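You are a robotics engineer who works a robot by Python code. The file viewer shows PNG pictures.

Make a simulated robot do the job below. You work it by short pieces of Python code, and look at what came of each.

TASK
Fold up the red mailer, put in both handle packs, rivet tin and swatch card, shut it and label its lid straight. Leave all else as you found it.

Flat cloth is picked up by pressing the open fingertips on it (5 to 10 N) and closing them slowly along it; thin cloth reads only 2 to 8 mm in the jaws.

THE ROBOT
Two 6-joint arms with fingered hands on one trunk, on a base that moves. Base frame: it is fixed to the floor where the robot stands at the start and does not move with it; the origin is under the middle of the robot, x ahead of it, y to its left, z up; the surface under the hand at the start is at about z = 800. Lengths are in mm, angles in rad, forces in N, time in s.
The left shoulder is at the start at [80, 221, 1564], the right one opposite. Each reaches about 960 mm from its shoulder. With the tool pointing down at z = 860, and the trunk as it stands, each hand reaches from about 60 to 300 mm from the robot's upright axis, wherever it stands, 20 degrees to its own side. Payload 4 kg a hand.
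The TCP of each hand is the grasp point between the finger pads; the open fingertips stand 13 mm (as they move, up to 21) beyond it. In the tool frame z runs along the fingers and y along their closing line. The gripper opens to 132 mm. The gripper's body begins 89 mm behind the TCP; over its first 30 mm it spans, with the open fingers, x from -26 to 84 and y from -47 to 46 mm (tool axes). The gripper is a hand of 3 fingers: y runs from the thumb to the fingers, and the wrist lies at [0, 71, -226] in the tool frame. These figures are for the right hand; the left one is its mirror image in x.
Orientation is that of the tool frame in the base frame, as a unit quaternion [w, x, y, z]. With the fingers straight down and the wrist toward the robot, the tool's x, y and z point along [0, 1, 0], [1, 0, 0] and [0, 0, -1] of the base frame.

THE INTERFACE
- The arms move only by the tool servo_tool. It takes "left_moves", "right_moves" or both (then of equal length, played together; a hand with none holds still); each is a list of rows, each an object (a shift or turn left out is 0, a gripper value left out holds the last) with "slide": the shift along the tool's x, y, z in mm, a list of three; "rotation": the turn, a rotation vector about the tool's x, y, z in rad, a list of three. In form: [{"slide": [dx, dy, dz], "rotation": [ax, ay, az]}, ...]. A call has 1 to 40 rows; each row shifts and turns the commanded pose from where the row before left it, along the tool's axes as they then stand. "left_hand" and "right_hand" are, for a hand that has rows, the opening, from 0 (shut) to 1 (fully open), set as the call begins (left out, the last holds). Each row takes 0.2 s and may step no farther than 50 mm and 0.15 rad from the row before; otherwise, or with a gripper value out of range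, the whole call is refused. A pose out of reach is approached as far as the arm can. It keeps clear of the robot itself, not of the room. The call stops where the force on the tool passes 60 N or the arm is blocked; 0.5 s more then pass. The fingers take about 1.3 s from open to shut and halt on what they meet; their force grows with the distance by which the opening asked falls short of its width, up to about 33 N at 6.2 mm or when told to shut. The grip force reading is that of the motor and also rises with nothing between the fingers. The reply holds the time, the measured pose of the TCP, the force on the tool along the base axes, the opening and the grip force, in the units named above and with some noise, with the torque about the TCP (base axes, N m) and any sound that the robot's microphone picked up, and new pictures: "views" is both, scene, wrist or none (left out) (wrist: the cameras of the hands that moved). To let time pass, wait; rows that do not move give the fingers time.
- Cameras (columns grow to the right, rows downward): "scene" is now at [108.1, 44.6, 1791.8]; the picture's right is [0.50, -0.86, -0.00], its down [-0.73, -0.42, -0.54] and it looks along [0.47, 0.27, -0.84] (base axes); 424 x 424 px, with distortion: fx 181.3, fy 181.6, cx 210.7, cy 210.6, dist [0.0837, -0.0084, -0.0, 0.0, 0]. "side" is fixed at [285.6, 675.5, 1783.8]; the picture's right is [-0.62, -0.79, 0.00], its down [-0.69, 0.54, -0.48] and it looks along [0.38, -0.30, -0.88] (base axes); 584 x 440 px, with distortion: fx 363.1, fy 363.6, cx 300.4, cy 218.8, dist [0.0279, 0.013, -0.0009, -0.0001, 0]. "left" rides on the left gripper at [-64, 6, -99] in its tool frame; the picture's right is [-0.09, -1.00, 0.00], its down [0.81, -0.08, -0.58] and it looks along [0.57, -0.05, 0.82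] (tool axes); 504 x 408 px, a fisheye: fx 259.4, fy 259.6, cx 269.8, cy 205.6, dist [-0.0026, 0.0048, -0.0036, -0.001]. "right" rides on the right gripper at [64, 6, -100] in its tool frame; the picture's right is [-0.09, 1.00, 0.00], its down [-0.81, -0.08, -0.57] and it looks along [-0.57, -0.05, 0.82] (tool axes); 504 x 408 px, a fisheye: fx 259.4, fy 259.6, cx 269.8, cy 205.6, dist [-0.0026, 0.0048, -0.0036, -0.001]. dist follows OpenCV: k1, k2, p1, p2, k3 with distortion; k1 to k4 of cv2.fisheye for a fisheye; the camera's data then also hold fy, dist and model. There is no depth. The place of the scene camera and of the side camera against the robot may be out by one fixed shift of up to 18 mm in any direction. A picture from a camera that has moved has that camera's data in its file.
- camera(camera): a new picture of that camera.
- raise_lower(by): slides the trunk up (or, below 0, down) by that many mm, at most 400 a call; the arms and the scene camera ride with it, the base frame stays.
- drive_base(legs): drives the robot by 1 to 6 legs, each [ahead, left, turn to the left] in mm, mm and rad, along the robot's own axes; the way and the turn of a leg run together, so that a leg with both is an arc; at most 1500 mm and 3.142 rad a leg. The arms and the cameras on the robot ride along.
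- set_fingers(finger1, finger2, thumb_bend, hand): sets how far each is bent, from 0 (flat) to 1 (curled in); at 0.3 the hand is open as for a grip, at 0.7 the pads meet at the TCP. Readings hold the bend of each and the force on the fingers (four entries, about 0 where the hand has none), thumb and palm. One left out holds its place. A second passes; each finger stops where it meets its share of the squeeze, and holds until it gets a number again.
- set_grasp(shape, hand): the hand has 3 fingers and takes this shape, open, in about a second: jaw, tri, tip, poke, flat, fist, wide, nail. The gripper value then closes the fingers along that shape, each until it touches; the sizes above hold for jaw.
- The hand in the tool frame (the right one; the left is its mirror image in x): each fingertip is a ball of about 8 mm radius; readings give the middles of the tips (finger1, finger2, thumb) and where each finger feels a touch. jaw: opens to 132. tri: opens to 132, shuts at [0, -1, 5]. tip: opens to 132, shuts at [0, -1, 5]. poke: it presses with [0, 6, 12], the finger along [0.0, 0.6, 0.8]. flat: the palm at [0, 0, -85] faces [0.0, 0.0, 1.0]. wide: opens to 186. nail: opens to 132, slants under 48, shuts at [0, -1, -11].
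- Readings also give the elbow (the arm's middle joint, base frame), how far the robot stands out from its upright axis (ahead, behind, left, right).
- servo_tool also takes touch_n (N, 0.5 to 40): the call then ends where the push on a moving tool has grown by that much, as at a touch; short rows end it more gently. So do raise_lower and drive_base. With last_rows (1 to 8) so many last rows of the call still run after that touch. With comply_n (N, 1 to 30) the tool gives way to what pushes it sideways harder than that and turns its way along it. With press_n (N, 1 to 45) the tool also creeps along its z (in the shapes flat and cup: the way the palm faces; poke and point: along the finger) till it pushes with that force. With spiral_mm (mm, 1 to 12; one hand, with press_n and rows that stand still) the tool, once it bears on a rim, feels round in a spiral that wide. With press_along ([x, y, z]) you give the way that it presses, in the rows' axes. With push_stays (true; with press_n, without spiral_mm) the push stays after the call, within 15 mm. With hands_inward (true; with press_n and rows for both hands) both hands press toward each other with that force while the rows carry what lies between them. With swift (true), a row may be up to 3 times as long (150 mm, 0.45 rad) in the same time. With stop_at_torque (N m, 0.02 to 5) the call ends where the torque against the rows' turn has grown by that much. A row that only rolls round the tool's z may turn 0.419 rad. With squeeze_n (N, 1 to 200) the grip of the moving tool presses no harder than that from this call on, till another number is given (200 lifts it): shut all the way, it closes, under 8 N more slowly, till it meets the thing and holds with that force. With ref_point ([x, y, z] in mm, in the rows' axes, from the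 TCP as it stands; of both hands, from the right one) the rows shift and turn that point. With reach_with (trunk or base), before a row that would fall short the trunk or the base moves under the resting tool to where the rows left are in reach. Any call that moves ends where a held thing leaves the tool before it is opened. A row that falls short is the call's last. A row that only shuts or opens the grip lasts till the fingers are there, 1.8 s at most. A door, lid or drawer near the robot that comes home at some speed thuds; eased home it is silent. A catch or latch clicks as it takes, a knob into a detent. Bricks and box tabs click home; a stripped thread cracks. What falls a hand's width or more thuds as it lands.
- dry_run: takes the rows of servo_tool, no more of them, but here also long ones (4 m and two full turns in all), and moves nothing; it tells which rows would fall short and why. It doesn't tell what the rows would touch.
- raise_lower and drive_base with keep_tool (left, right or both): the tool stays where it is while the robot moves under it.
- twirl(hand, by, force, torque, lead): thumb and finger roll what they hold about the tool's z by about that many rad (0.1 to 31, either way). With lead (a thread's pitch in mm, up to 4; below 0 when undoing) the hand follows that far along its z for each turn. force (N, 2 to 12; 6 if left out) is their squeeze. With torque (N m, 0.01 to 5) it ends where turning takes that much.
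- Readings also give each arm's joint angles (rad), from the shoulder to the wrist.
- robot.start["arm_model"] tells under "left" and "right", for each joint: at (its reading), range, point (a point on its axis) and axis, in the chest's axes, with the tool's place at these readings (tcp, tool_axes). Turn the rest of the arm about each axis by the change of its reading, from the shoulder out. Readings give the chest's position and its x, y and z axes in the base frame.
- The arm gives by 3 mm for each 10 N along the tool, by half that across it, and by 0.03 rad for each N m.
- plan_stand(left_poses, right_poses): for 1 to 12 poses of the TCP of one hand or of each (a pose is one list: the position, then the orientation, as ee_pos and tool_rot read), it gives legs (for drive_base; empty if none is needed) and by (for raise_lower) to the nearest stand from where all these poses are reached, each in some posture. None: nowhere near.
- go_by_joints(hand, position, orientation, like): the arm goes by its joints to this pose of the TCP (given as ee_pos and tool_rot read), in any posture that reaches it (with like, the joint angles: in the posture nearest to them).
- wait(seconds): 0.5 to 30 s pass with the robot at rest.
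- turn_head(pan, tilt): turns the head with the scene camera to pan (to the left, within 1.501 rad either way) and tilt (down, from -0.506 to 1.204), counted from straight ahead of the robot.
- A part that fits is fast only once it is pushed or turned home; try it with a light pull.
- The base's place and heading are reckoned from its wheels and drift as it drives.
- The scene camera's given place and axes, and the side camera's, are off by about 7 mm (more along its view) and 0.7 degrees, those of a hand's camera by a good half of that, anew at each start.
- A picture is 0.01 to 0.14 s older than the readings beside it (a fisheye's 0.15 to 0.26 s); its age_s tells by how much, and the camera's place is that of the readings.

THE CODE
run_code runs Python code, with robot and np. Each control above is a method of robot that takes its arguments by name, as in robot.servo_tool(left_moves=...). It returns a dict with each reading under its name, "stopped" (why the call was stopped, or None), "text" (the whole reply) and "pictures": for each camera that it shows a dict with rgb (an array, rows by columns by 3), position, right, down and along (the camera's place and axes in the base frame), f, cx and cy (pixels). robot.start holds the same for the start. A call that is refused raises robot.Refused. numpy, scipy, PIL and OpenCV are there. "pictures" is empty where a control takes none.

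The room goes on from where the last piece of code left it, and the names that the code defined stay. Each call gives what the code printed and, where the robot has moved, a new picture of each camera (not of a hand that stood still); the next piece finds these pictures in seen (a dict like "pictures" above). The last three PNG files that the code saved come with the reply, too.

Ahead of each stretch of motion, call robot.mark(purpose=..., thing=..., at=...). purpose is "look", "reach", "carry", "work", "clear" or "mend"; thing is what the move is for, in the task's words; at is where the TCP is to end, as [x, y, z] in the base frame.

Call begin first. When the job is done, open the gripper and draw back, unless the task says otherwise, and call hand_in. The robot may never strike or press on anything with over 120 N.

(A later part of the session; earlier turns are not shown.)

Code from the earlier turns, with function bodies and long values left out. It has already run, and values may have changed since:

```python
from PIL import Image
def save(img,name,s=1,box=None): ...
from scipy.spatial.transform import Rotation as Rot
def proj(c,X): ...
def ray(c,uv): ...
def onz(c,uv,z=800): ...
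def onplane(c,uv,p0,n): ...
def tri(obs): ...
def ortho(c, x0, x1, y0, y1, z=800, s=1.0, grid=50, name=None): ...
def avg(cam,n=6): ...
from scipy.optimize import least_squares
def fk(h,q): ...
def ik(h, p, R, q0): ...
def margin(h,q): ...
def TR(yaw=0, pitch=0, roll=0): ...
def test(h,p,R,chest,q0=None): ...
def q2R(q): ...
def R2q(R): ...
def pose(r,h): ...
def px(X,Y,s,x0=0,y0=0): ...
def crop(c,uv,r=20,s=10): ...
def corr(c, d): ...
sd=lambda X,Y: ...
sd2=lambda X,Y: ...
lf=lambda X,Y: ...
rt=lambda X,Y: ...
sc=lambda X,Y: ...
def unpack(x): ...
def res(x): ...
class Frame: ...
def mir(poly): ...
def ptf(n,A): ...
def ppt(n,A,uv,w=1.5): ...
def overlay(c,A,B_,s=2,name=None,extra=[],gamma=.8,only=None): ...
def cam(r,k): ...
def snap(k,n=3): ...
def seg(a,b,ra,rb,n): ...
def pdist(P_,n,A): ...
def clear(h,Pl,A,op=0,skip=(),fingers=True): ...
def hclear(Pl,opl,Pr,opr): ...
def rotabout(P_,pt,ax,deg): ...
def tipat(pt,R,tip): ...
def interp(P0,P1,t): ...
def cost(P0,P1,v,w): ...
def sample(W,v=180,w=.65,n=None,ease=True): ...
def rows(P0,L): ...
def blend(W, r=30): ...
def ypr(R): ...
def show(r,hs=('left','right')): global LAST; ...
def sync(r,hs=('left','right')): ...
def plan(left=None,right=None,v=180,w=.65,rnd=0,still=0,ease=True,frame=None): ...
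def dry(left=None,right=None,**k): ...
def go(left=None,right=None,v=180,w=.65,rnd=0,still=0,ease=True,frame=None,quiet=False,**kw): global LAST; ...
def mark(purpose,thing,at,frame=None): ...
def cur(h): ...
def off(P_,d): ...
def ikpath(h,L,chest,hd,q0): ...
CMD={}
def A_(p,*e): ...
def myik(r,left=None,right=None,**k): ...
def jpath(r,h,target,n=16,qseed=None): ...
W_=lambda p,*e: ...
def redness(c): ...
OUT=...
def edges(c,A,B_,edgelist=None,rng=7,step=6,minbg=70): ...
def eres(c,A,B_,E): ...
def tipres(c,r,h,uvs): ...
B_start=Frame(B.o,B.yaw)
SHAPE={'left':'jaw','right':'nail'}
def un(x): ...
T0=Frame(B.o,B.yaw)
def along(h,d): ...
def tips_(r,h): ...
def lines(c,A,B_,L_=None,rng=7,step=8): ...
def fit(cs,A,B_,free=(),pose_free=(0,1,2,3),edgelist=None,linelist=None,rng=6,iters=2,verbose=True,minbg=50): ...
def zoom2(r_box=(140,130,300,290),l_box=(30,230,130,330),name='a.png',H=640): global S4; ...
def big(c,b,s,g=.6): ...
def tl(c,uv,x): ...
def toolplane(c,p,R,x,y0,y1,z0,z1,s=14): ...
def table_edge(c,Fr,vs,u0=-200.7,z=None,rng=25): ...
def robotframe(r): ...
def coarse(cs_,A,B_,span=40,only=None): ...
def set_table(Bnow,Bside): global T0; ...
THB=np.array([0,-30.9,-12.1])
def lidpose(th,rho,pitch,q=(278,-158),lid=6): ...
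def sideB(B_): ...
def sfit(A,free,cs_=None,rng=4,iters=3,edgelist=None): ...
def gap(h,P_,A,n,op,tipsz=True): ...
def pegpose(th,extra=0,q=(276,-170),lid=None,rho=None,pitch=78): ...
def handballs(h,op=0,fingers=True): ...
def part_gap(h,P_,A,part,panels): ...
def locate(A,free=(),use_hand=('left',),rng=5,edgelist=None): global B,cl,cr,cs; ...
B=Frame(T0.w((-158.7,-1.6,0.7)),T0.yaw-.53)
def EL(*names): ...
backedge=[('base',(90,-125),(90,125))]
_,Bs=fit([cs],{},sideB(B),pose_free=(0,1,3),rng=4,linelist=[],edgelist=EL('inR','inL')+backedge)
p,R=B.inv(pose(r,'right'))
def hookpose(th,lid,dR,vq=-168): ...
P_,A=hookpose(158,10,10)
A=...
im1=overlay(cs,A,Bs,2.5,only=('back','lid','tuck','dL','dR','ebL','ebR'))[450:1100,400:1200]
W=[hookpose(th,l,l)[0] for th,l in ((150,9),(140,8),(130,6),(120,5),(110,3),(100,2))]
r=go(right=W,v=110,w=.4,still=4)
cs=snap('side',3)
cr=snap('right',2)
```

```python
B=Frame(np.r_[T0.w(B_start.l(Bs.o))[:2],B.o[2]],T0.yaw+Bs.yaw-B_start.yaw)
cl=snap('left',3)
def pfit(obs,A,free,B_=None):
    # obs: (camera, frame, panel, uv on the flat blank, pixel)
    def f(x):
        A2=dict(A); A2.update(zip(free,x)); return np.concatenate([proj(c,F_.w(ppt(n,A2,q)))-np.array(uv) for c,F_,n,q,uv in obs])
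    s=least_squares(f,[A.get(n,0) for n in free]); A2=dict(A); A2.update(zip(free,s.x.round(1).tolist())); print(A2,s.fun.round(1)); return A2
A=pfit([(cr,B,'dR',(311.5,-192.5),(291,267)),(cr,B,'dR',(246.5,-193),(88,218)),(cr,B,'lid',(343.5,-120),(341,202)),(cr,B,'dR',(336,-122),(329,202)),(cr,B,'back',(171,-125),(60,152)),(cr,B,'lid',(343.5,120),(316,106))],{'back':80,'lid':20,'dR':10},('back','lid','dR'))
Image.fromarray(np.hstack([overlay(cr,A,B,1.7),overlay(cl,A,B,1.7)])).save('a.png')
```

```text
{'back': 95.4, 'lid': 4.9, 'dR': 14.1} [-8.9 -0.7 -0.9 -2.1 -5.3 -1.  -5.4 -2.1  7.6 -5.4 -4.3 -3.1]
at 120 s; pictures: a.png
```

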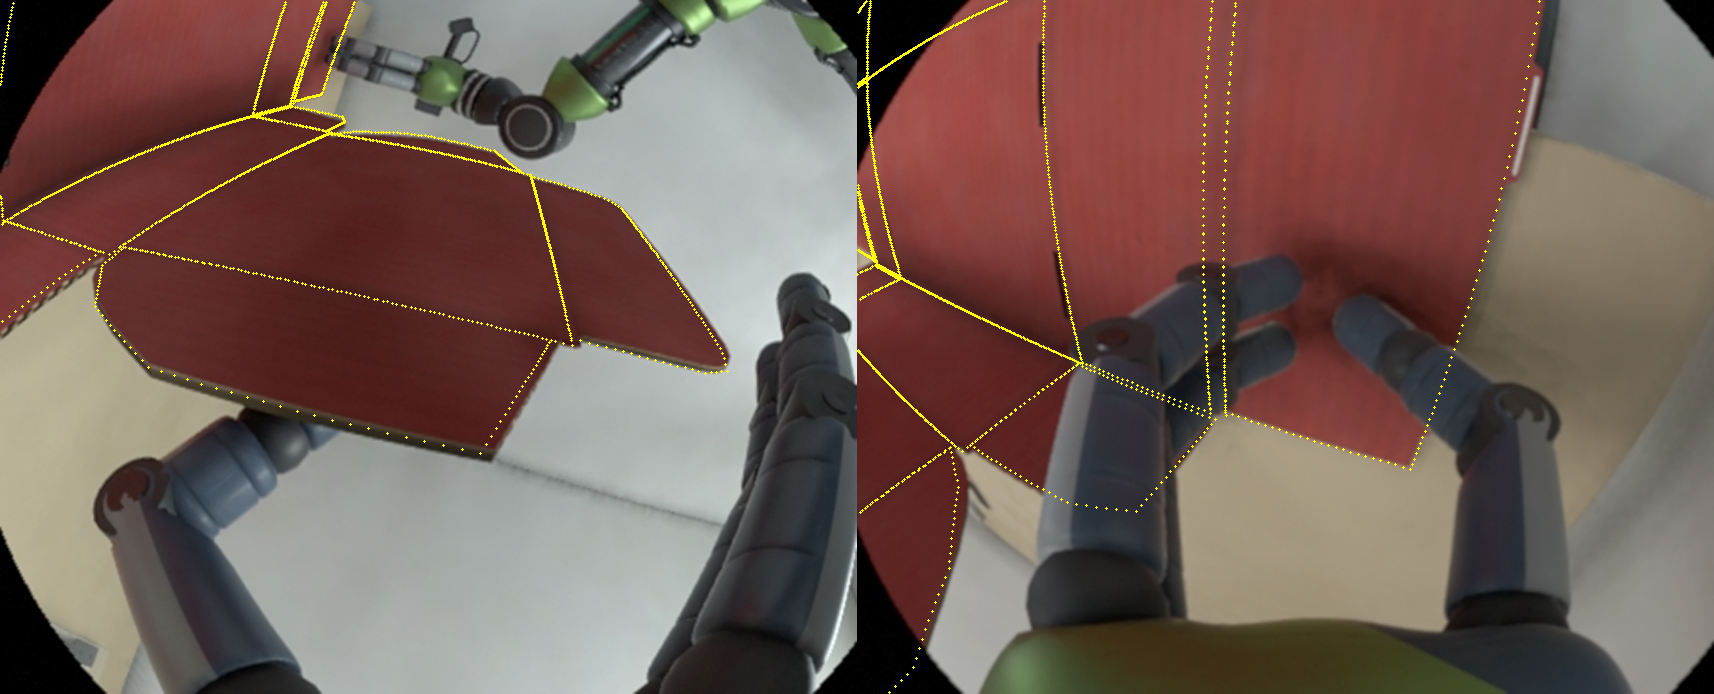

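```python
A={'back':95,'lid':5,'dR':12}; SHAPE['right']='nail'; sync(r)
LT=np.array([0,-13.5,4])
HOLD4=tipat((14,86,10),TR(-90,22,11),LT); print(HOLD4[0],HOLD4[1][:,2])
Lw=[off(cur('left'),(0,0,25)),off(HOLD4,(0,130,32)),off(HOLD4,(0,0,30)),off(HOLD4,(0,0,8))]
Rf=TR(0,45)
def frontpose(th,v=-40,rad=60,pitch=45): return tipat(ppt('front',{'front':th},(-90-rad,v),-8),TR(0,pitch),THB)
Rw=[off(cur('right'),(5,-50,0)),A_((-70,-200,170),60,60,-10),A_((-165,-70,70),5,45,0),tipat((-188,-40,-12),Rf,THB)]
def check(left=None,right=None,A={},opl=10,opr=44,skipl=('base',),skipr=(),**k):
    S_=plan(left,right,**k); N=len(list(S_.values())[0])
    Ls=[B.inv(b) for b in S_['left']] if left else [cur('left')]*N; Rs=[B.inv(b) for b in S_['right']] if right else [cur('right')]*N
    if left: print('L',[clear('left',p,A,opl,skip=skipl)[0] for p in Ls[1::2]])
    if right: print('R',[clear('right',p,A,opr,skip=skipr)[0] for p in Rs[1::2]])
    print('hands',min(hclear(a,opl,b,opr) for a,b in zip(Ls,Rs))); myik(LAST,left,right,**k)
LAST=r
check(Lw,Rw,A,rnd=30,skipl=('base','inL','outL','strL'))
for th in (0,45,90,120,141):
    A2=dict(A,front=th); P_=frontpose(th); print(th,P_[0],clear('right',P_,A2,44),clear('left',HOLD4,A2,10,skip=('base',)),hclear(HOLD4,10,P_,44))
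print(dry(Lw,Rw,rnd=30)[:200])
```

```text
[13.2 75.  18.7] [ 0.2 -0.4 -0.9]
L [(42, 'wrist', 'dL'), (46, 'wrist', 'dL'), (46, 'neck', 'dL'), (41, 'neck', 'dL'), (37, 'neck', 'dL'), (25, 'wrist', 'tuck'), (20, 'wrist', 'tuck'), (21, 'wrist', 'tuck'), (24, 'wrist', 'tuck')]
R [(26, 'fing', 'dR'), (46, 'fing', 'dR'), (64, 'fing', 'dR'), (86, 'fing', 'dR'), (111, 'fing', 'dR'), (89, 'fing', 'efR'), (67, 'fing', 'front'), (46, 'fing', 'front'), (33, 'fing', 'front')]
hands (128, 'cam', 'fing')
left 0.77/5 0.74/5 0.75/5 0.77/5 0.78/1 0.75/1 0.74/1 0.73/1 0.73/1 0.74/1 0.74/1 0.73/5 0.70/5 0.68/5 0.66/5 0.65/5 0.67/5 0.69/5 [-0.46, -0.33, 0.0, 1.6, -0.36, -1.31, -0.87]
right 0.48/5 0.44/5 0.45/5 0.48/5 0.51/5 0.54/5 0.57/1 0.49/1 0.41/1 0.33/1 0.26/1 0.28/1 0.27/0 0.16/0 0.12/0 0.13/0 0.16/0 0.17/0 [-1.69, -0.34, 0.0, 1.46, -0.09, -1.12, 1.69]
0 [-119.6  -40.     5.3] [(1, 'fing', 'front'), (46, 'fing', 'base')] [(21, 'fing', 'outL'), (25, 'wrist', 'tuck')] (107, 'fing', 'fing')
45 [-108.7  -40.    50.5] [(15, 'fing', 'front'), (67, 'fing', 'base')] [(21, 'fing', 'outL'), (25, 'wrist', 'tuck')] (100, 'cam', 'cam')
90 [-69.1 -40.   74.8] [(20, 'fing', 'front'), (55, 'fing', 'base')] [(13, 'cam', 'front'), (21, 'fing', 'outL')] (76, 'cam', 'cam')
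120 [-37.8 -40.   71.5] [(16, 'fing', 'front'), (44, 'fing', 'base')] [(21, 'fing', 'outL'), (22, 'cam', 'front')] (62, 'cam', 'cam')
141 [-18.9 -40.   59.9] [(11, 'fing', 'front'), (33, 'fing', 'base')] [(15, 'fing', 'front'), (21, 'fing', 'outL')] (52, 'cam', 'cam')
right hand would fall short: row 6, 7, 8, 9, 10, 11, 12, 13, 14, 15, 16, 17, 18 (row 6: the arm would meet the robot's body; short by 13.0 mm and 0.105 rad; another posture of the arm reaches the last
at 120 s; pictures: scene, side
```

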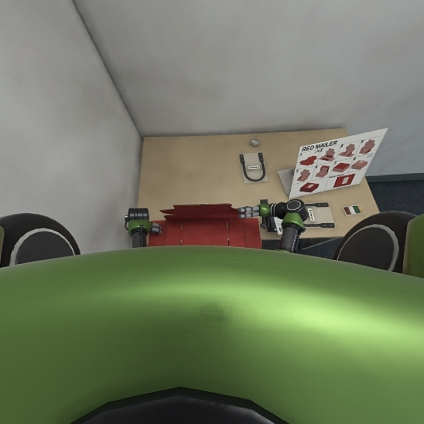

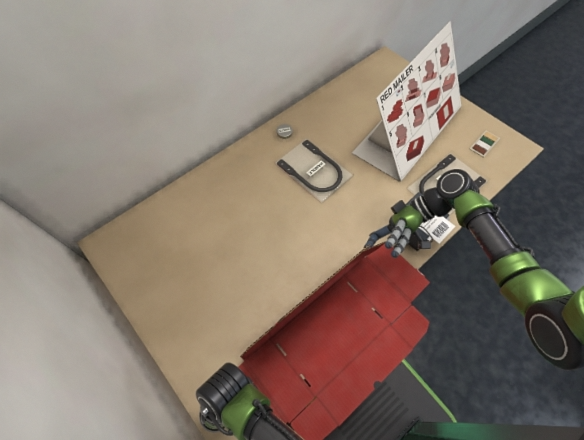

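```python
Rf=TR(0,40)
Rw=[off(cur('right'),(2,-45,0)),A_((-25,-190,190),80,45,-15),A_((-120,-80,95),20,26,-3),tipat((-187,-42,20),TR(3,35),THB),tipat((-186,-40,-13),Rf,THB)]
check(Lw,Rw,A,rnd=30,skipl=('base','inL','outL','strL'))
print(dry(Lw,Rw,rnd=30)[:200])
FW=[tipat((-148,-40,-13),Rf,THB)]+[frontpose(th,pitch=40) for th in range(10,141,10)]
print(dry(right=Rw+FW,v=220,w=.7)[:200])
```

```text
L [(41, 'wrist', 'dL'), (46, 'fing', 'ebL'), (47, 'neck', 'dL'), (43, 'neck', 'dL'), (38, 'neck', 'dL'), (32, 'wrist', 'tuck'), (23, 'wrist', 'tuck'), (20, 'wrist', 'tuck'), (21, 'wrist', 'tuck'), (24, 'wrist', 'tuck')]
R [(21, 'fing', 'dR'), (37, 'fing', 'dR'), (45, 'fing', 'dR'), (53, 'fing', 'dR'), (68, 'fing', 'dR'), (92, 'fing', 'dR'), (107, 'fing', 'efR'), (84, 'fing', 'front'), (40, 'fing', 'front'), (31, 'fing', 'front')]
hands (120, 'cam', 'fing')
left 0.77/5 0.74/5 0.74/5 0.76/5 0.79/1 0.76/1 0.75/1 0.74/1 0.73/1 0.73/1 0.74/1 0.74/1 0.73/5 0.71/5 0.69/5 0.67/5 0.66/5 0.65/5 0.68/5 0.69/5 [-0.46, -0.33, 0.0, 1.6, -0.36, -1.31, -0.87]
right 0.48/5 0.45/5 0.48/5 0.51/5 0.55/5 0.54/3 0.47/3 0.42/3 0.39/3 0.39/3 0.40/3 0.43/3 0.46/3 0.44/5 0.39/5 0.40/5 0.50/5 0.49/0 0.34/0 0.28/0 [-1.59, -0.35, 0.0, 1.48, 0.0, -1.13, 1.54]
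right hand would fall short: row 6, 7, 8, 9, 10, 11, 12, 13, 14, 15, 16, 17 (row 6: the arm would meet the robot's body; short by 6.0 mm and 0.07 rad; another posture of the arm reaches the last pose;
right hand would fall short: row 6, 7, 8, 9, 10, 11, 12, 13, 14, 15, 16, 17, 19, 20, 21, 22, 23 (row 6: the arm would meet the robot's body; short by 9.0 mm and 0.105 rad; another posture of the arm r
at 120 s; pictures: scene, side
```

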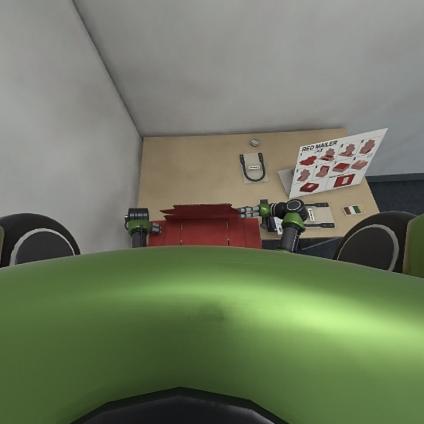

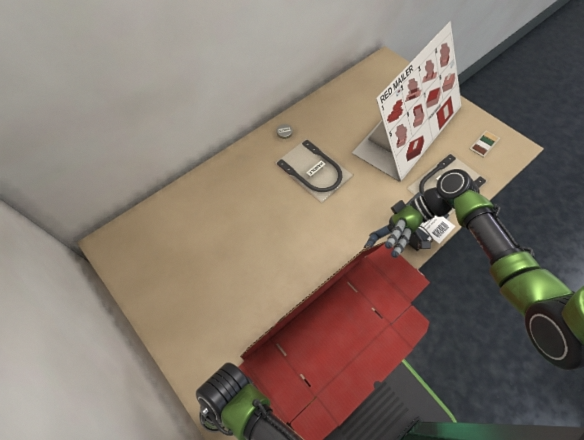

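```python
def elbows(h,W,**k):
    S_=plan(**{h:W},**k)[h]; ch=np.array(LAST['chest position']); hd=LAST['robot x, y, heading'][2]; Rz=Rot.from_euler('z',hd).as_matrix(); q=np.array(LAST[h+'_joint angles'])
    o=[]
    for p,R in S_:
        q,ok=ik(h,Rz.T@(p-ch),Rz.T@R,q); o.append(fk(h,q)[2][3].round().astype(int).tolist())
    return o
print(elbows('right',Rw,rnd=30))
Rw=[off(cur('right'),(2,-45,-5)),A_((-15,-190,110),80,50,-8),A_((-110,-75,65),25,28,0),tipat((-187,-42,20),TR(3,35),THB),tipat((-186,-40,-13),Rf,THB)]
print(elbows('right',Rw,rnd=30))
check(Lw,Rw,A,rnd=30,skipl=('base','inL','outL','strL'))
print(dry(right=Rw+FW,v=220,w=.7,rnd=30)[:200])
```

```text
[[46, -207, -375], [41, -201, -375], [20, -187, -371], [-2, -174, -366], [-25, -164, -359], [-48, -158, -350], [-71, -158, -341], [-95, -168, -332], [-116, -191, -323], [-130, -226, -316], [-130, -272, -312], [-113, -316, -313], [-84, -347, -318], [-52, -363, -326], [-24, -365, -335], [1, -360, -343], [26, -357, -349], [52, -349, -355], [72, -329, -362], [78, -316, -365]]
[[47, -207, -375], [48, -205, -375], [32, -195, -373], [14, -185, -370], [-3, -178, -366], [-20, -174, -362], [-36, -174, -357], [-55, -179, -351], [-76, -191, -344], [-94, -215, -336], [-103, -250, -331], [-96, -290, -329], [-74, -323, -331], [-46, -343, -336], [-18, -351, -342], [8, -353, -347], [32, -353, -351], [54, -346, -356], [72, -329, -362], [78, -316, -365]]
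L [(41, 'wrist', 'dL'), (46, 'fing', 'ebL'), (47, 'neck', 'dL'), (43, 'neck', 'dL'), (38, 'neck', 'dL'), (32, 'wrist', 'tuck'), (23, 'wrist', 'tuck'), (20, 'wrist', 'tuck'), (21, 'wrist', 'tuck'), (24, 'wrist', 'tuck')]
R [(22, 'fing', 'dR'), (17, 'fing', 'dR'), (30, 'fing', 'dR'), (47, 'fing', 'dR'), (71, 'fing', 'dR'), (64, 'fing', 'efR'), (58, 'fing', 'efR'), (45, 'fing', 'front'), (31, 'fing', 'front'), (31, 'fing', 'front')]
hands (120, 'cam', 'fing')
left 0.77/5 0.74/5 0.74/5 0.76/5 0.79/1 0.76/1 0.75/1 0.74/1 0.73/1 0.73/1 0.74/1 0.74/1 0.73/5 0.71/5 0.69/5 0.67/5 0.66/5 0.65/5 0.68/5 0.69/5 [-0.46, -0.33, 0.0, 1.6, -0.36, -1.31, -0.87]
right 0.48/5 0.46/5 0.50/5 0.54/5 0.59/5 0.63/5 0.67/5 0.68/1 0.63/1 0.58/1 0.55/1 0.54/1 0.55/1 0.57/5 0.54/5 0.56/5 0.62/0 0.47/0 0.34/0 0.28/0 [-1.59, -0.35, 0.0, 1.48, 0.0, -1.13, 1.54]
right hand would fall short: row 7, 8, 9, 10, 11, 12, 13, 14, 15, 16, 19 (row 7: the arm would meet the robot's body; short by 15.0 mm and 0.105 rad; another posture of the arm reaches the last pose;
at 120 s; pictures: scene, side
```

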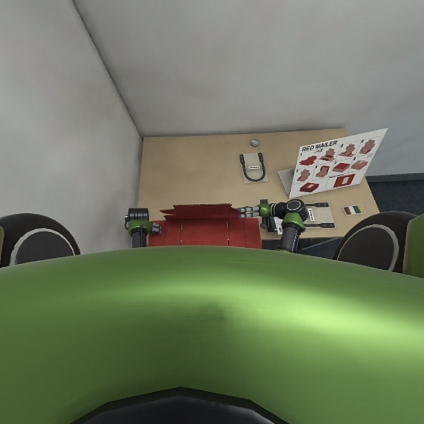

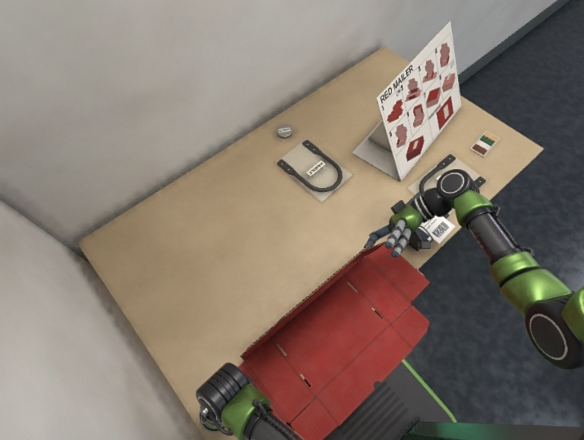

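```python
Rw=[off(cur('right'),(2,-42,-3)),A_((0,-185,125),88,40,-5),A_((-25,-140,80),70,18,-3),A_((-115,-65,55),22,24,0),tipat((-187,-42,20),TR(3,35),THB),tipat((-186,-40,-13),Rf,THB)]
print(elbows('right',Rw,rnd=30))
check(Lw,Rw,A,rnd=30,skipl=('base','inL','outL','strL'))
print(dry(right=Rw+FW,v=220,w=.7,rnd=30)[:200]); print(dry(Lw,Rw,rnd=30)[:200])
```

```text
[[46, -207, -375], [46, -205, -375], [32, -198, -374], [17, -192, -371], [3, -190, -368], [-10, -191, -366], [-22, -196, -363], [-32, -205, -361], [-39, -218, -359], [-41, -236, -358], [-34, -253, -359], [-24, -267, -361], [-16, -276, -362], [-16, -286, -360], [-15, -297, -358], [-12, -307, -357], [-6, -317, -356], [3, -327, -355], [15, -336, -354], [33, -343, -355], [54, -342, -357], [72, -329, -362], [78, -316, -365]]
L [(40, 'wrist', 'dL'), (45, 'wrist', 'dL'), (48, 'fing', 'ebL'), (45, 'neck', 'dL'), (41, 'neck', 'dL'), (38, 'neck', 'dL'), (31, 'wrist', 'tuck'), (23, 'wrist', 'tuck'), (20, 'wrist', 'tuck'), (20, 'wrist', 'tuck'), (23, 'wrist', 'tuck')]
R [(20, 'fing', 'dR'), (13, 'fing', 'dR'), (17, 'fing', 'dR'), (25, 'fing', 'dR'), (39, 'fing', 'dR'), (36, 'wrist', 'tuck'), (51, 'wrist', 'tuck'), (59, 'fing', 'efR'), (49, 'fing', 'front'), (34, 'fing', 'front'), (30, 'fing', 'front')]
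hands (112, 'wrist', 'wrist')
left 0.77/5 0.74/5 0.74/5 0.75/5 0.77/5 0.78/1 0.76/1 0.75/1 0.74/1 0.73/1 0.73/1 0.73/1 0.74/1 0.74/1 0.73/5 0.72/5 0.70/5 0.68/5 0.67/5 0.65/5 0.65/5 0.68/5 0.69/5 [-0.46, -0.33, 0.0, 1.6, -0.36, -1.31, -0.87]
right 0.48/5 0.46/5 0.49/5 0.53/5 0.56/5 0.58/5 0.59/5 0.59/5 0.57/5 0.53/5 0.46/5 0.37/5 0.31/5 0.29/5 0.30/5 0.32/5 0.35/5 0.41/5 0.49/5 0.60/5 0.48/0 0.34/0 0.28/0 [-1.59, -0.35, 0.0, 1.48, 0.0, -1.13, 1.54]
every row is in reach
right fingertips at the last pose, as now bent (base frame): [[444.0, 452.0, 925.0], [445.0, 428.0, 925.0], [345.0, 435.0, 849.0]]
every row is in reach
left fingertips at the last pose, as now bent (base frame): [[393.0, 538.0, 820.0], [416.0, 541.0, 824.0], [403.0, 565.0, 813.0]]
right fingertips at the last pose, as now bent (
at 120 s; pictures: scene, side
```

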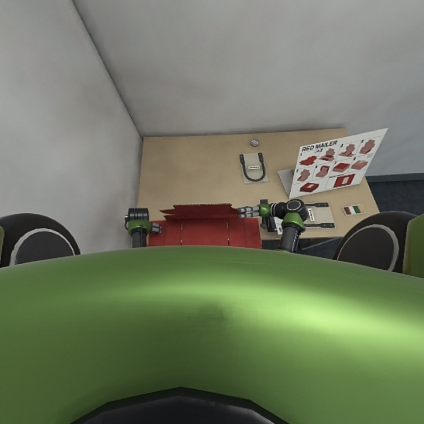

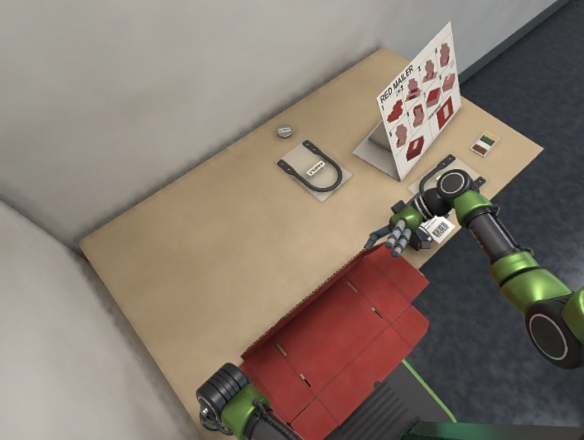

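```python
mark('clear','red mailer',Rw[0][0])
r=go(left=Lw[:1],right=Rw[:1],v=130,quiet=True,ease=False)
mark('reach','red mailer',Rw[-1][0])
r=go(left=Lw[1:],right=Rw[1:],rnd=30,right_hand=44/132,quiet=True)
r=go(left=[off(HOLD4,(0,0,-8))],v=18,ease=False,touch_n=4,quiet=True)
r=robot.servo_tool(left_moves=[{}]*3,press_n=26,push_stays=True); sync(r,['left']); show(r); print(tips_(r,'right'),tips_(r,'left'))
cs=snap('side',3); cl=snap('left',2); cr=snap('right',2)
A={'back':94,'lid':4,'dR':10}
Image.fromarray(np.hstack([overlay(cr,A,B,1.7),overlay(cl,A,B,1.7)])).save('a.png')
```

```text
t 129.1 stopped: None {}
left uvw [13.3 73.3 17.9] ypr [-90.   22.3  10.7] cmd-meas [0. 0. 0.] F [-2.6  7.7 19.5] op 11.3 gf 0.1 ff [0.0, 0.1, 0.0, 0.1, 19.7, 0.1]
right uvw [-155.7  -40.6   -2.7] ypr [ 0.1 40.3 -0.2] cmd-meas [1.1 0.6 0.3] F [ 0.2  0.3 -0.7] op 43.2 gf 0.1 ff [0.0, 0.1, 0.0, 0.0, 0.0, 0.1]
[[-140.2  -28.5   23.2]
 [-139.9  -52.    23.7]
 [-186.9  -40.6  -14.3]] [[ 1.9 58.  16.4]
 [26.2 60.4 20.4]
 [14.  83.8 10. ]]
at 129 s; pictures: scene, right, left, side, a.png
```

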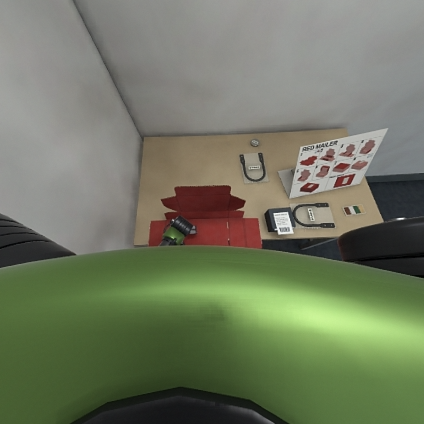

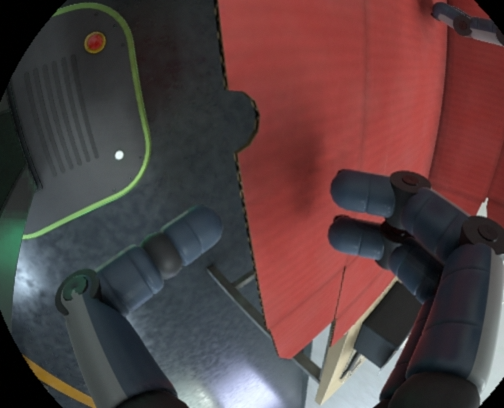

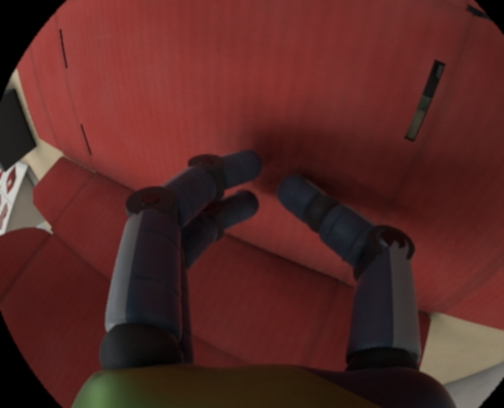

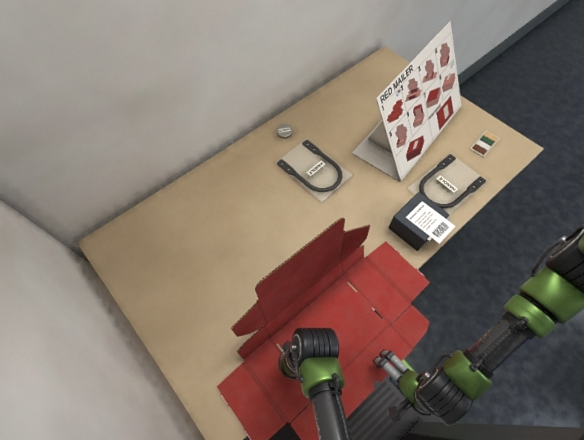

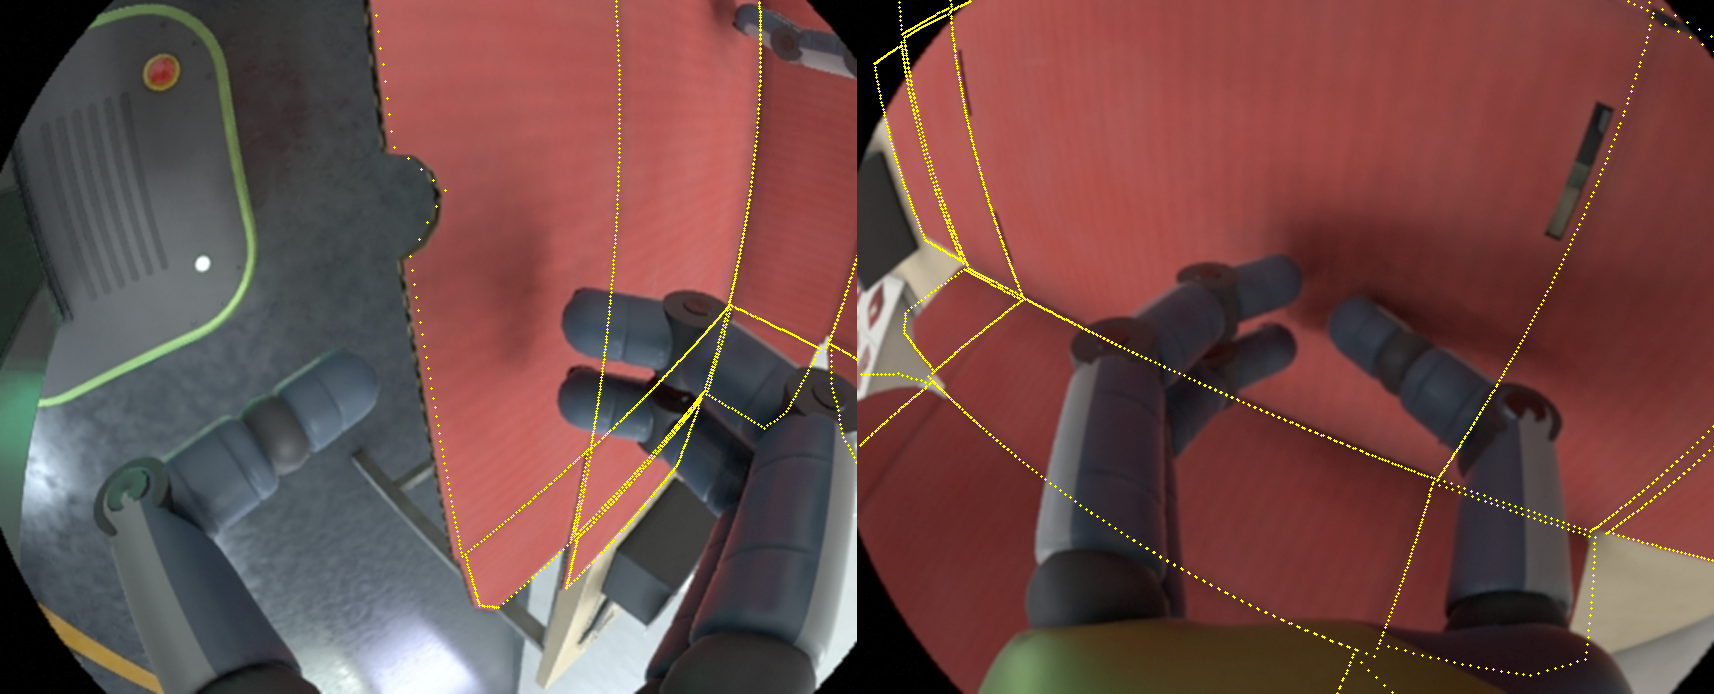

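```python
r=robot.servo_tool(left_moves=rows(CMD['left'],[(CMD['left'][0]+B.R@np.array([0,1.5,0]),CMD['left'][1])])+[{}]*3,press_n=26,push_stays=True,press_along=along('left',(0,0,-1))); sync(r,['left']); show(r,['left'])
cs=snap('side',3); cl=snap('left',2)
A,Bs=fit([cs],{'back':82,'lid':4,'dR':10},sideB(B),pose_free=(0,1,3),rng=4,linelist=[],edgelist=EL('inR','inL','efR','front'))
A,_=fit([cs],A,Bs,free=('back','lid'),pose_free=(),rng=6,iters=4,linelist=[],edgelist=EL('tuck','dL','ebL','ebR'))
print(A); Image.fromarray(np.hstack([overlay(cs,A,Bs,3)[550:1244,600:1400],overlay(cl,A,B,1.7)])).save('a.png')
```

```text
t 130.6 stopped: None {}
left uvw [11.7 73.8 19.8] ypr [-90.   22.3  10.7] cmd-meas [0. 0. 0.] F [-4.2  7.1 28.6] op 8.8 gf 0.0 ff [0.0, 0.1, 0.0, 0.0, 28.8, 0.0]
fit [(77, 0.19)] d [-0.6 -0.3  0. ] dyaw -0.67 {}
fit [(118, 0.13)] d [0. 0. 0.] dyaw 0.00 {'back': 78.8, 'lid': 9.0}
{'back': np.float64(78.82524329057259), 'lid': np.float64(8.996475975680939), 'dR': 10}
at 131 s; pictures: scene, side, a.png
```

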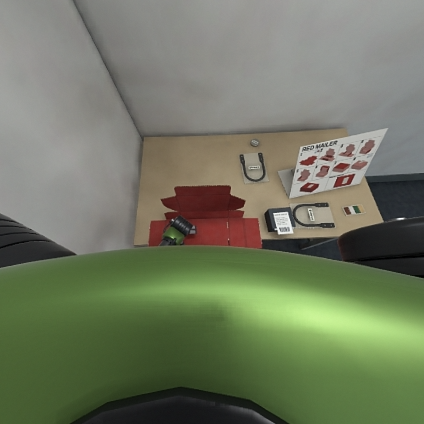

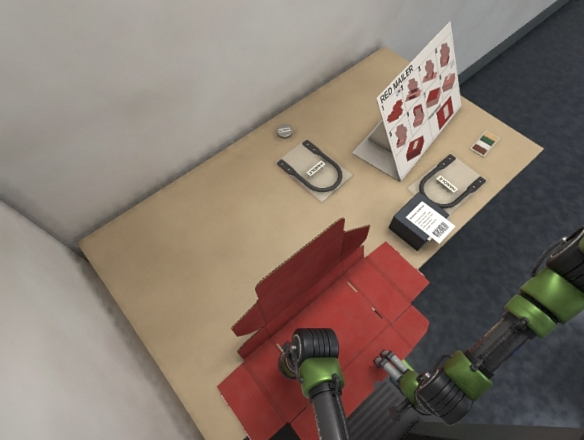

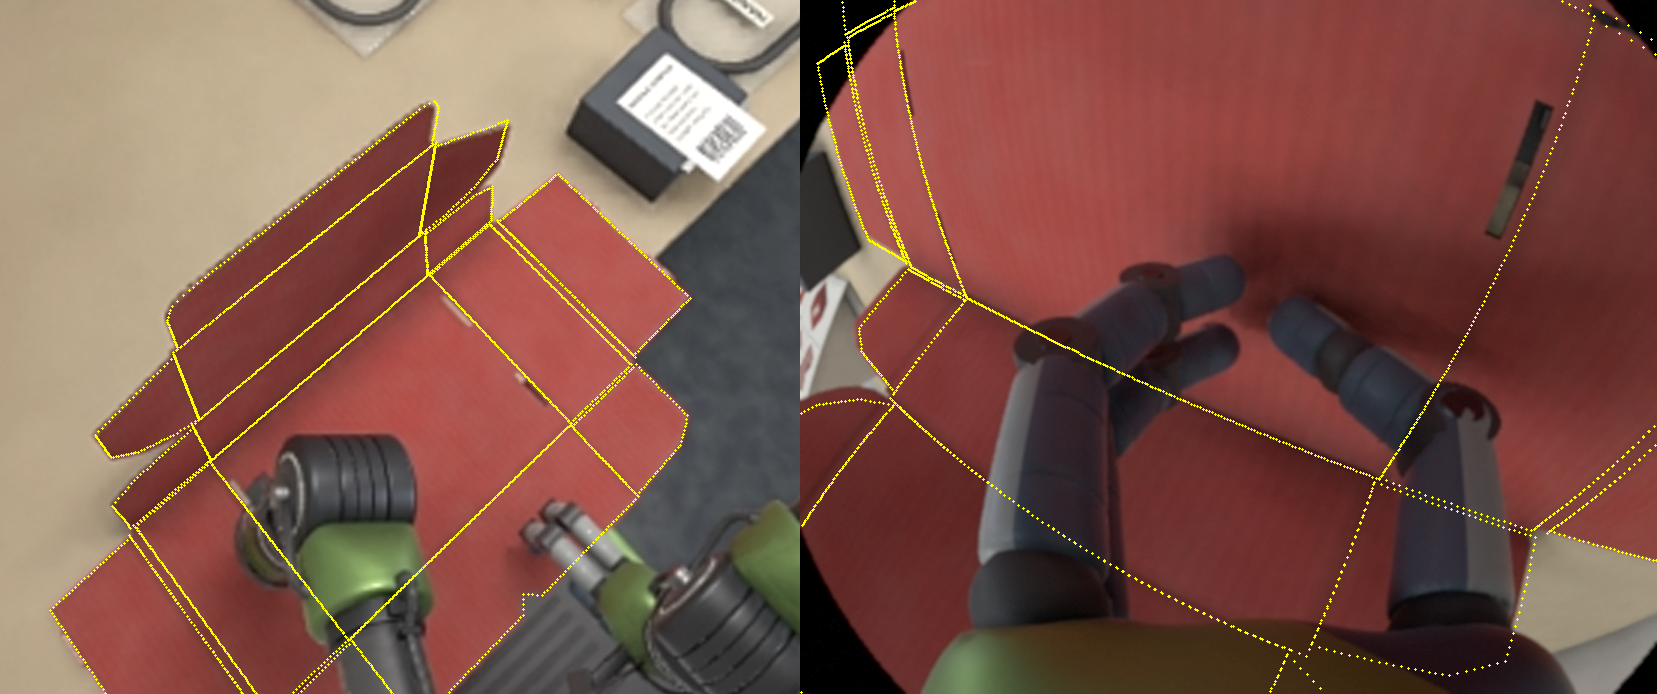

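```python
A={'back':79,'lid':9,'dR':10}
FW=[tipat((-149,-40,-13),Rf,THB)]+[frontpose(th,pitch=40) for th in list(range(10,131,10))+[139]]
mark('work','red mailer',FW[-1][0])
r=go(right=FW,v=70,rnd=8,still=4); print(B.R.T@np.array(r['right_mean force']),r.get('right_touch'),tips_(r,'right'))
cs=snap('side',2); cl=snap('left',2); cr=snap('right',2); A['front']=139
Image.fromarray(np.hstack([overlay(cr,A,B,1.7),overlay(cl,A,B,1.7)])).save('a.png')
```

```text
t 135.0 stopped: None {}
left uvw [14.  69.9 19.8] ypr [-90.   22.5  11.1] cmd-meas [-2.2  3.9  0. ] F [-1.5 -2.  24.5] op 11.6 gf 0.2 ff [0.1, 0.0, 0.0, 0.1, 24.5, 0.0]
right uvw [-21.3 -40.4  60.7] ypr [ 0.1 40.2  0.1] cmd-meas [ 1.8  0.4 -2.1] F [-1.7 -0.1  4. ] op 43.2 gf 0.1 ff [0.1, 0.1, 0.0, 0.0, 3.2, 0.0]
[-2.1 -0.5  2.9] [None, None, [2.9, -31.3, -0.6]] [[ -5.9 -28.2  86.6]
 [ -5.5 -51.7  87.1]
 [-52.5 -40.3  49.1]]
at 135 s; pictures: scene, right, left, side, a.png
```

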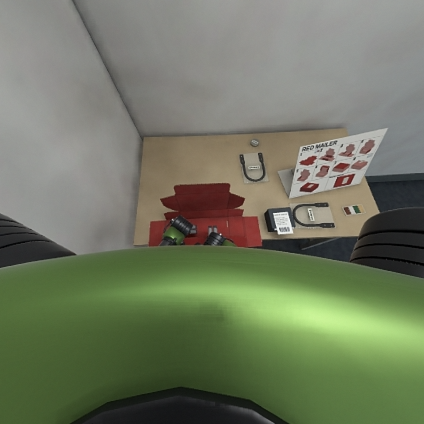

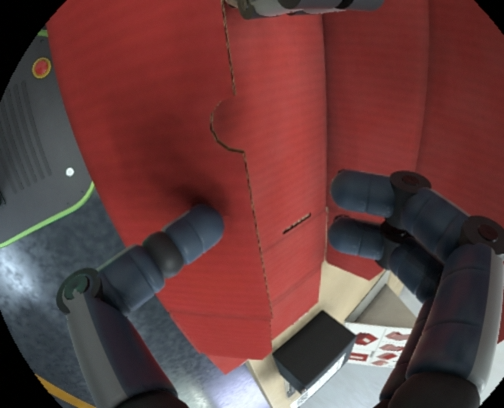

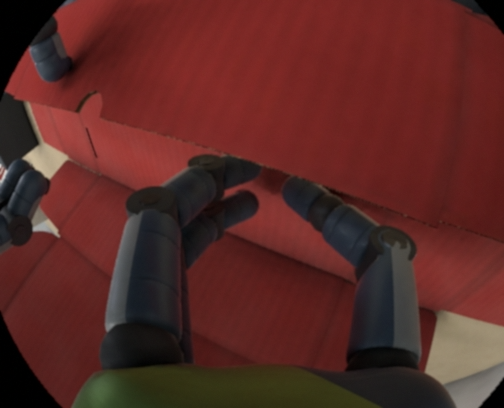

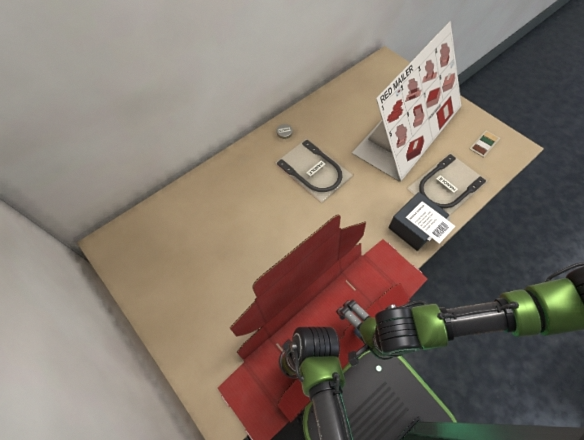

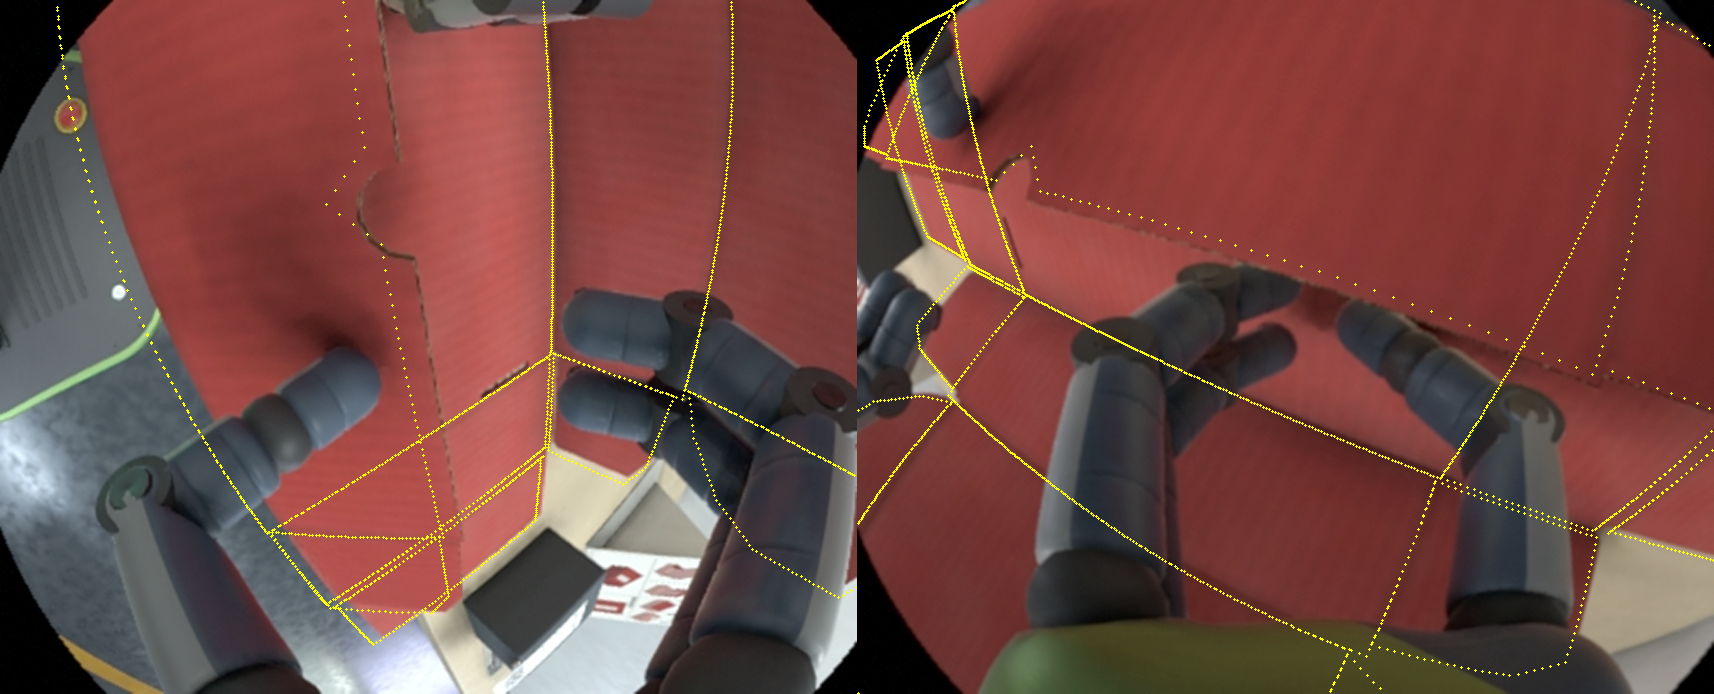

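```python
P0=cur('right')
r=go(right=[off(P0,(7,0,-8))],v=20,ease=False,touch_n=4,still=2); print(r.get('right_touch'),r['right_finger forces'],r['left_finger forces'])
cs=snap('side',3); cr=snap('right',2)
A2,Bs=fit([cs],A,sideB(B),pose_free=(0,1,3),rng=5,iters=3,linelist=[],edgelist=EL('inR','inL')+[('base',(-90,-125),(-90,125))],minbg=30)
B=Frame(np.r_[T0.w(B_start.l(Bs.o))[:2],B.o[2]],T0.yaw+Bs.yaw-B_start.yaw); print(T0.l(B.o),B.yaw-T0.yaw)
A['front']=146
Image.fromarray(np.hstack([overlay(cs,A,Bs,3)[600:1294,600:1400],overlay(cr,A,B,1.7)])).save('a.png')
```

```text
t 136.2 stopped: stopped in row 3 (right hand): the force on the tool changed by as much as was asked; the commanded pose now lies on the row's line, as far along as the tool got {}
left uvw [14.1 72.  19.5] ypr [-90.   22.5  11.1] cmd-meas [-2.3  1.8  0.3] F [-2.2 -1.2 26.6] op 9.6 gf 0.0 ff [0.0, 0.1, 0.1, 0.1, 26.2, 0.0]
right uvw [-17.9 -40.5  60. ] ypr [ 0.1 40.1  0.2] cmd-meas [ 5.4  0.5 -9.4] F [-1.9  0.8  2.8] op 43.6 gf 0.1 ff [0.0, 0.1, 0.0, 0.1, 4.2, 0.0]
[None, None, [2.7, -32.3, -1.1]] [0.0, 0.1, 0.0, 0.1, 4.2, 0.0] [0.0, 0.1, 0.1, 0.1, 26.2, 0.0]
fit [(89, 0.52)] d [ 5.4 -1.6  0. ] dyaw 0.77 {}
[-154.6   -3.3    0.7] 0.17615565702848812
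at 136 s; pictures: scene, side, a.png
```

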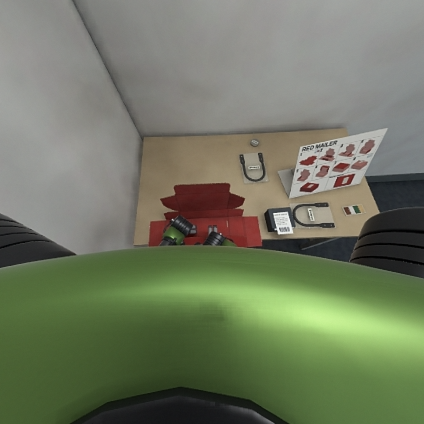

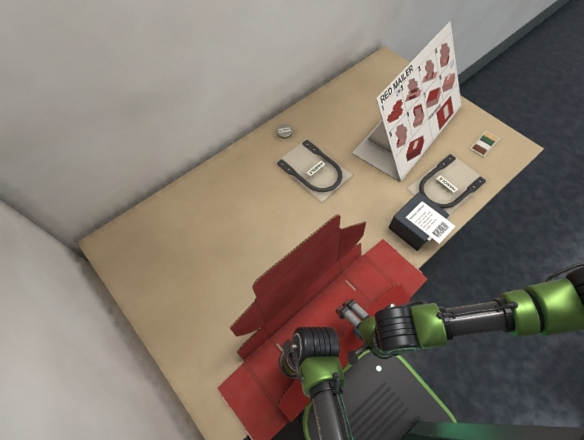

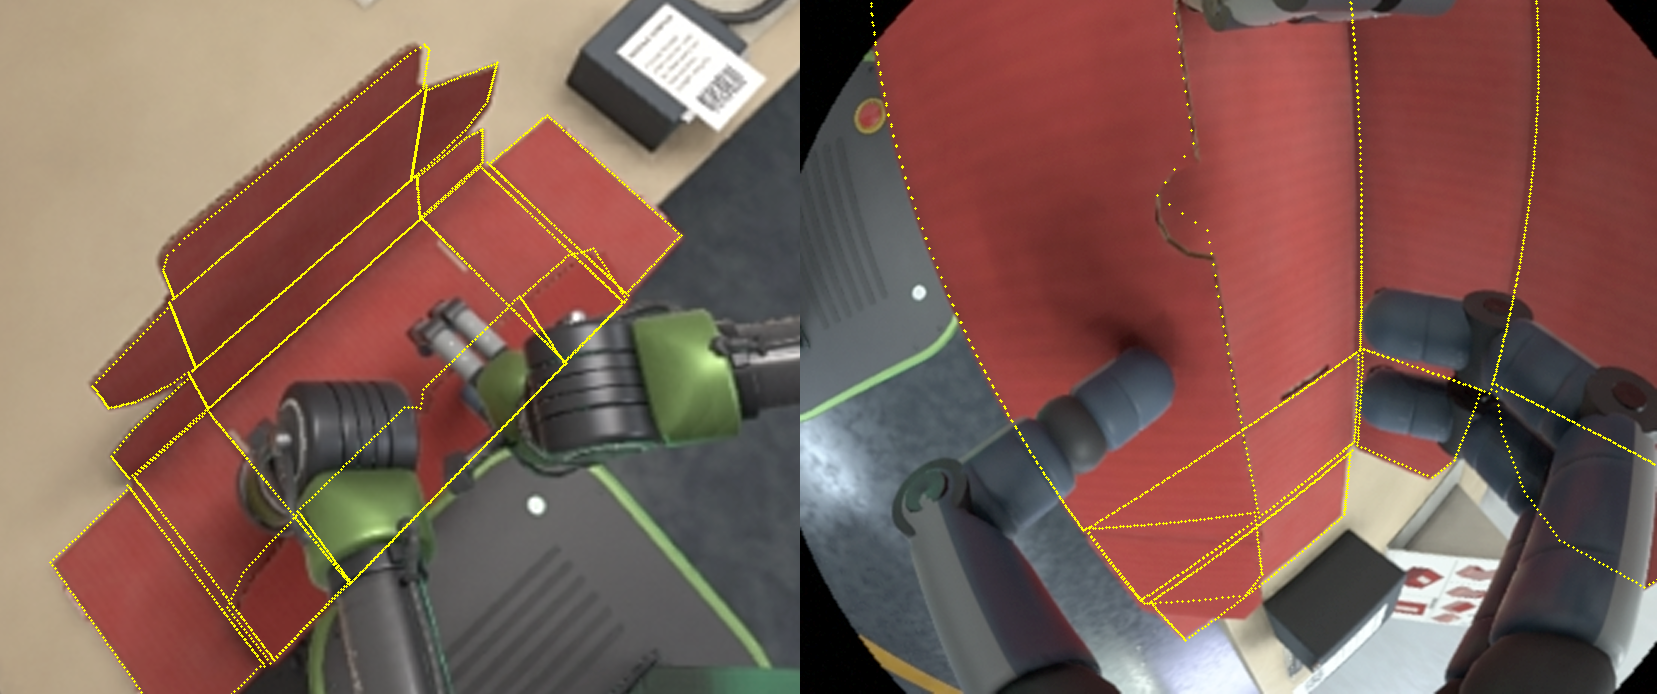

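```python
A={'back':78,'lid':9,'dR':10,'front':78}
Rw=[frontpose(th,v=v_,pitch=p_) for th,v_,p_ in ((125,-41,40),(105,-45,38),(85,-55,36))]+[tipat((-121,-100,48),TR(8,32),THB),tipat((-119,-188,40),TR(22,30),THB)]
check(right=Rw,A=A,rnd=15,v=140)
t=dry(right=Rw,rnd=15,v=140); print(t[:150])
if t.startswith('every'):
    mark('reach','red mailer',Rw[-1][0])
    r=go(right=Rw,rnd=15,v=140,still=1); print(r.get('right_touch'))
    cs=snap('side',3); cl=snap('left',2); cr=snap('right',2)
    Image.fromarray(np.hstack([overlay(cs,A,Bs,3)[600:1294,600:1400],overlay(cr,A,B,1.7)])).save('a.png')
```

```text
R [(-3, 'fing', 'front'), (26, 'fing', 'front'), (29, 'fing', 'efR'), (27, 'fing', 'efR')]
hands (56, 'wrist', 'wrist')
right 0.65/5 0.61/5 0.61/5 0.61/5 0.61/5 0.59/1 0.56/1 0.56/1 [-0.35, -0.6, 0.0, 1.81, -0.02, -1.39, -0.08]
every row is in reach
right fingertips at the last pose, as now bent (base frame): [[333.0, 317.0, 869.0], [343.0, 295.0, 869.0], [290.0, 283.0, 840.0
t 139.6 stopped: None {}
left uvw [ 9.7 73.6 19.2] ypr [-90.8  22.5  11.1] cmd-meas [-2.3  1.7  0.6] F [-1.8  0.2 25.4] op 9.8 gf 0.1 ff [0.0, 0.1, 0.0, 0.0, 26.2, 0.0]
right uvw [ -88.5 -175.8   43.2] ypr [21.7 30.1 -0.2] cmd-meas [-0.   0.1  1.8] F [-0.2 -0.1 -0.5] op 42.5 gf 0.2 ff [0.0, 0.0, 0.0, 0.1, 0.0, 0.1]
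None
at 140 s; pictures: scene, right, side, a.png
```

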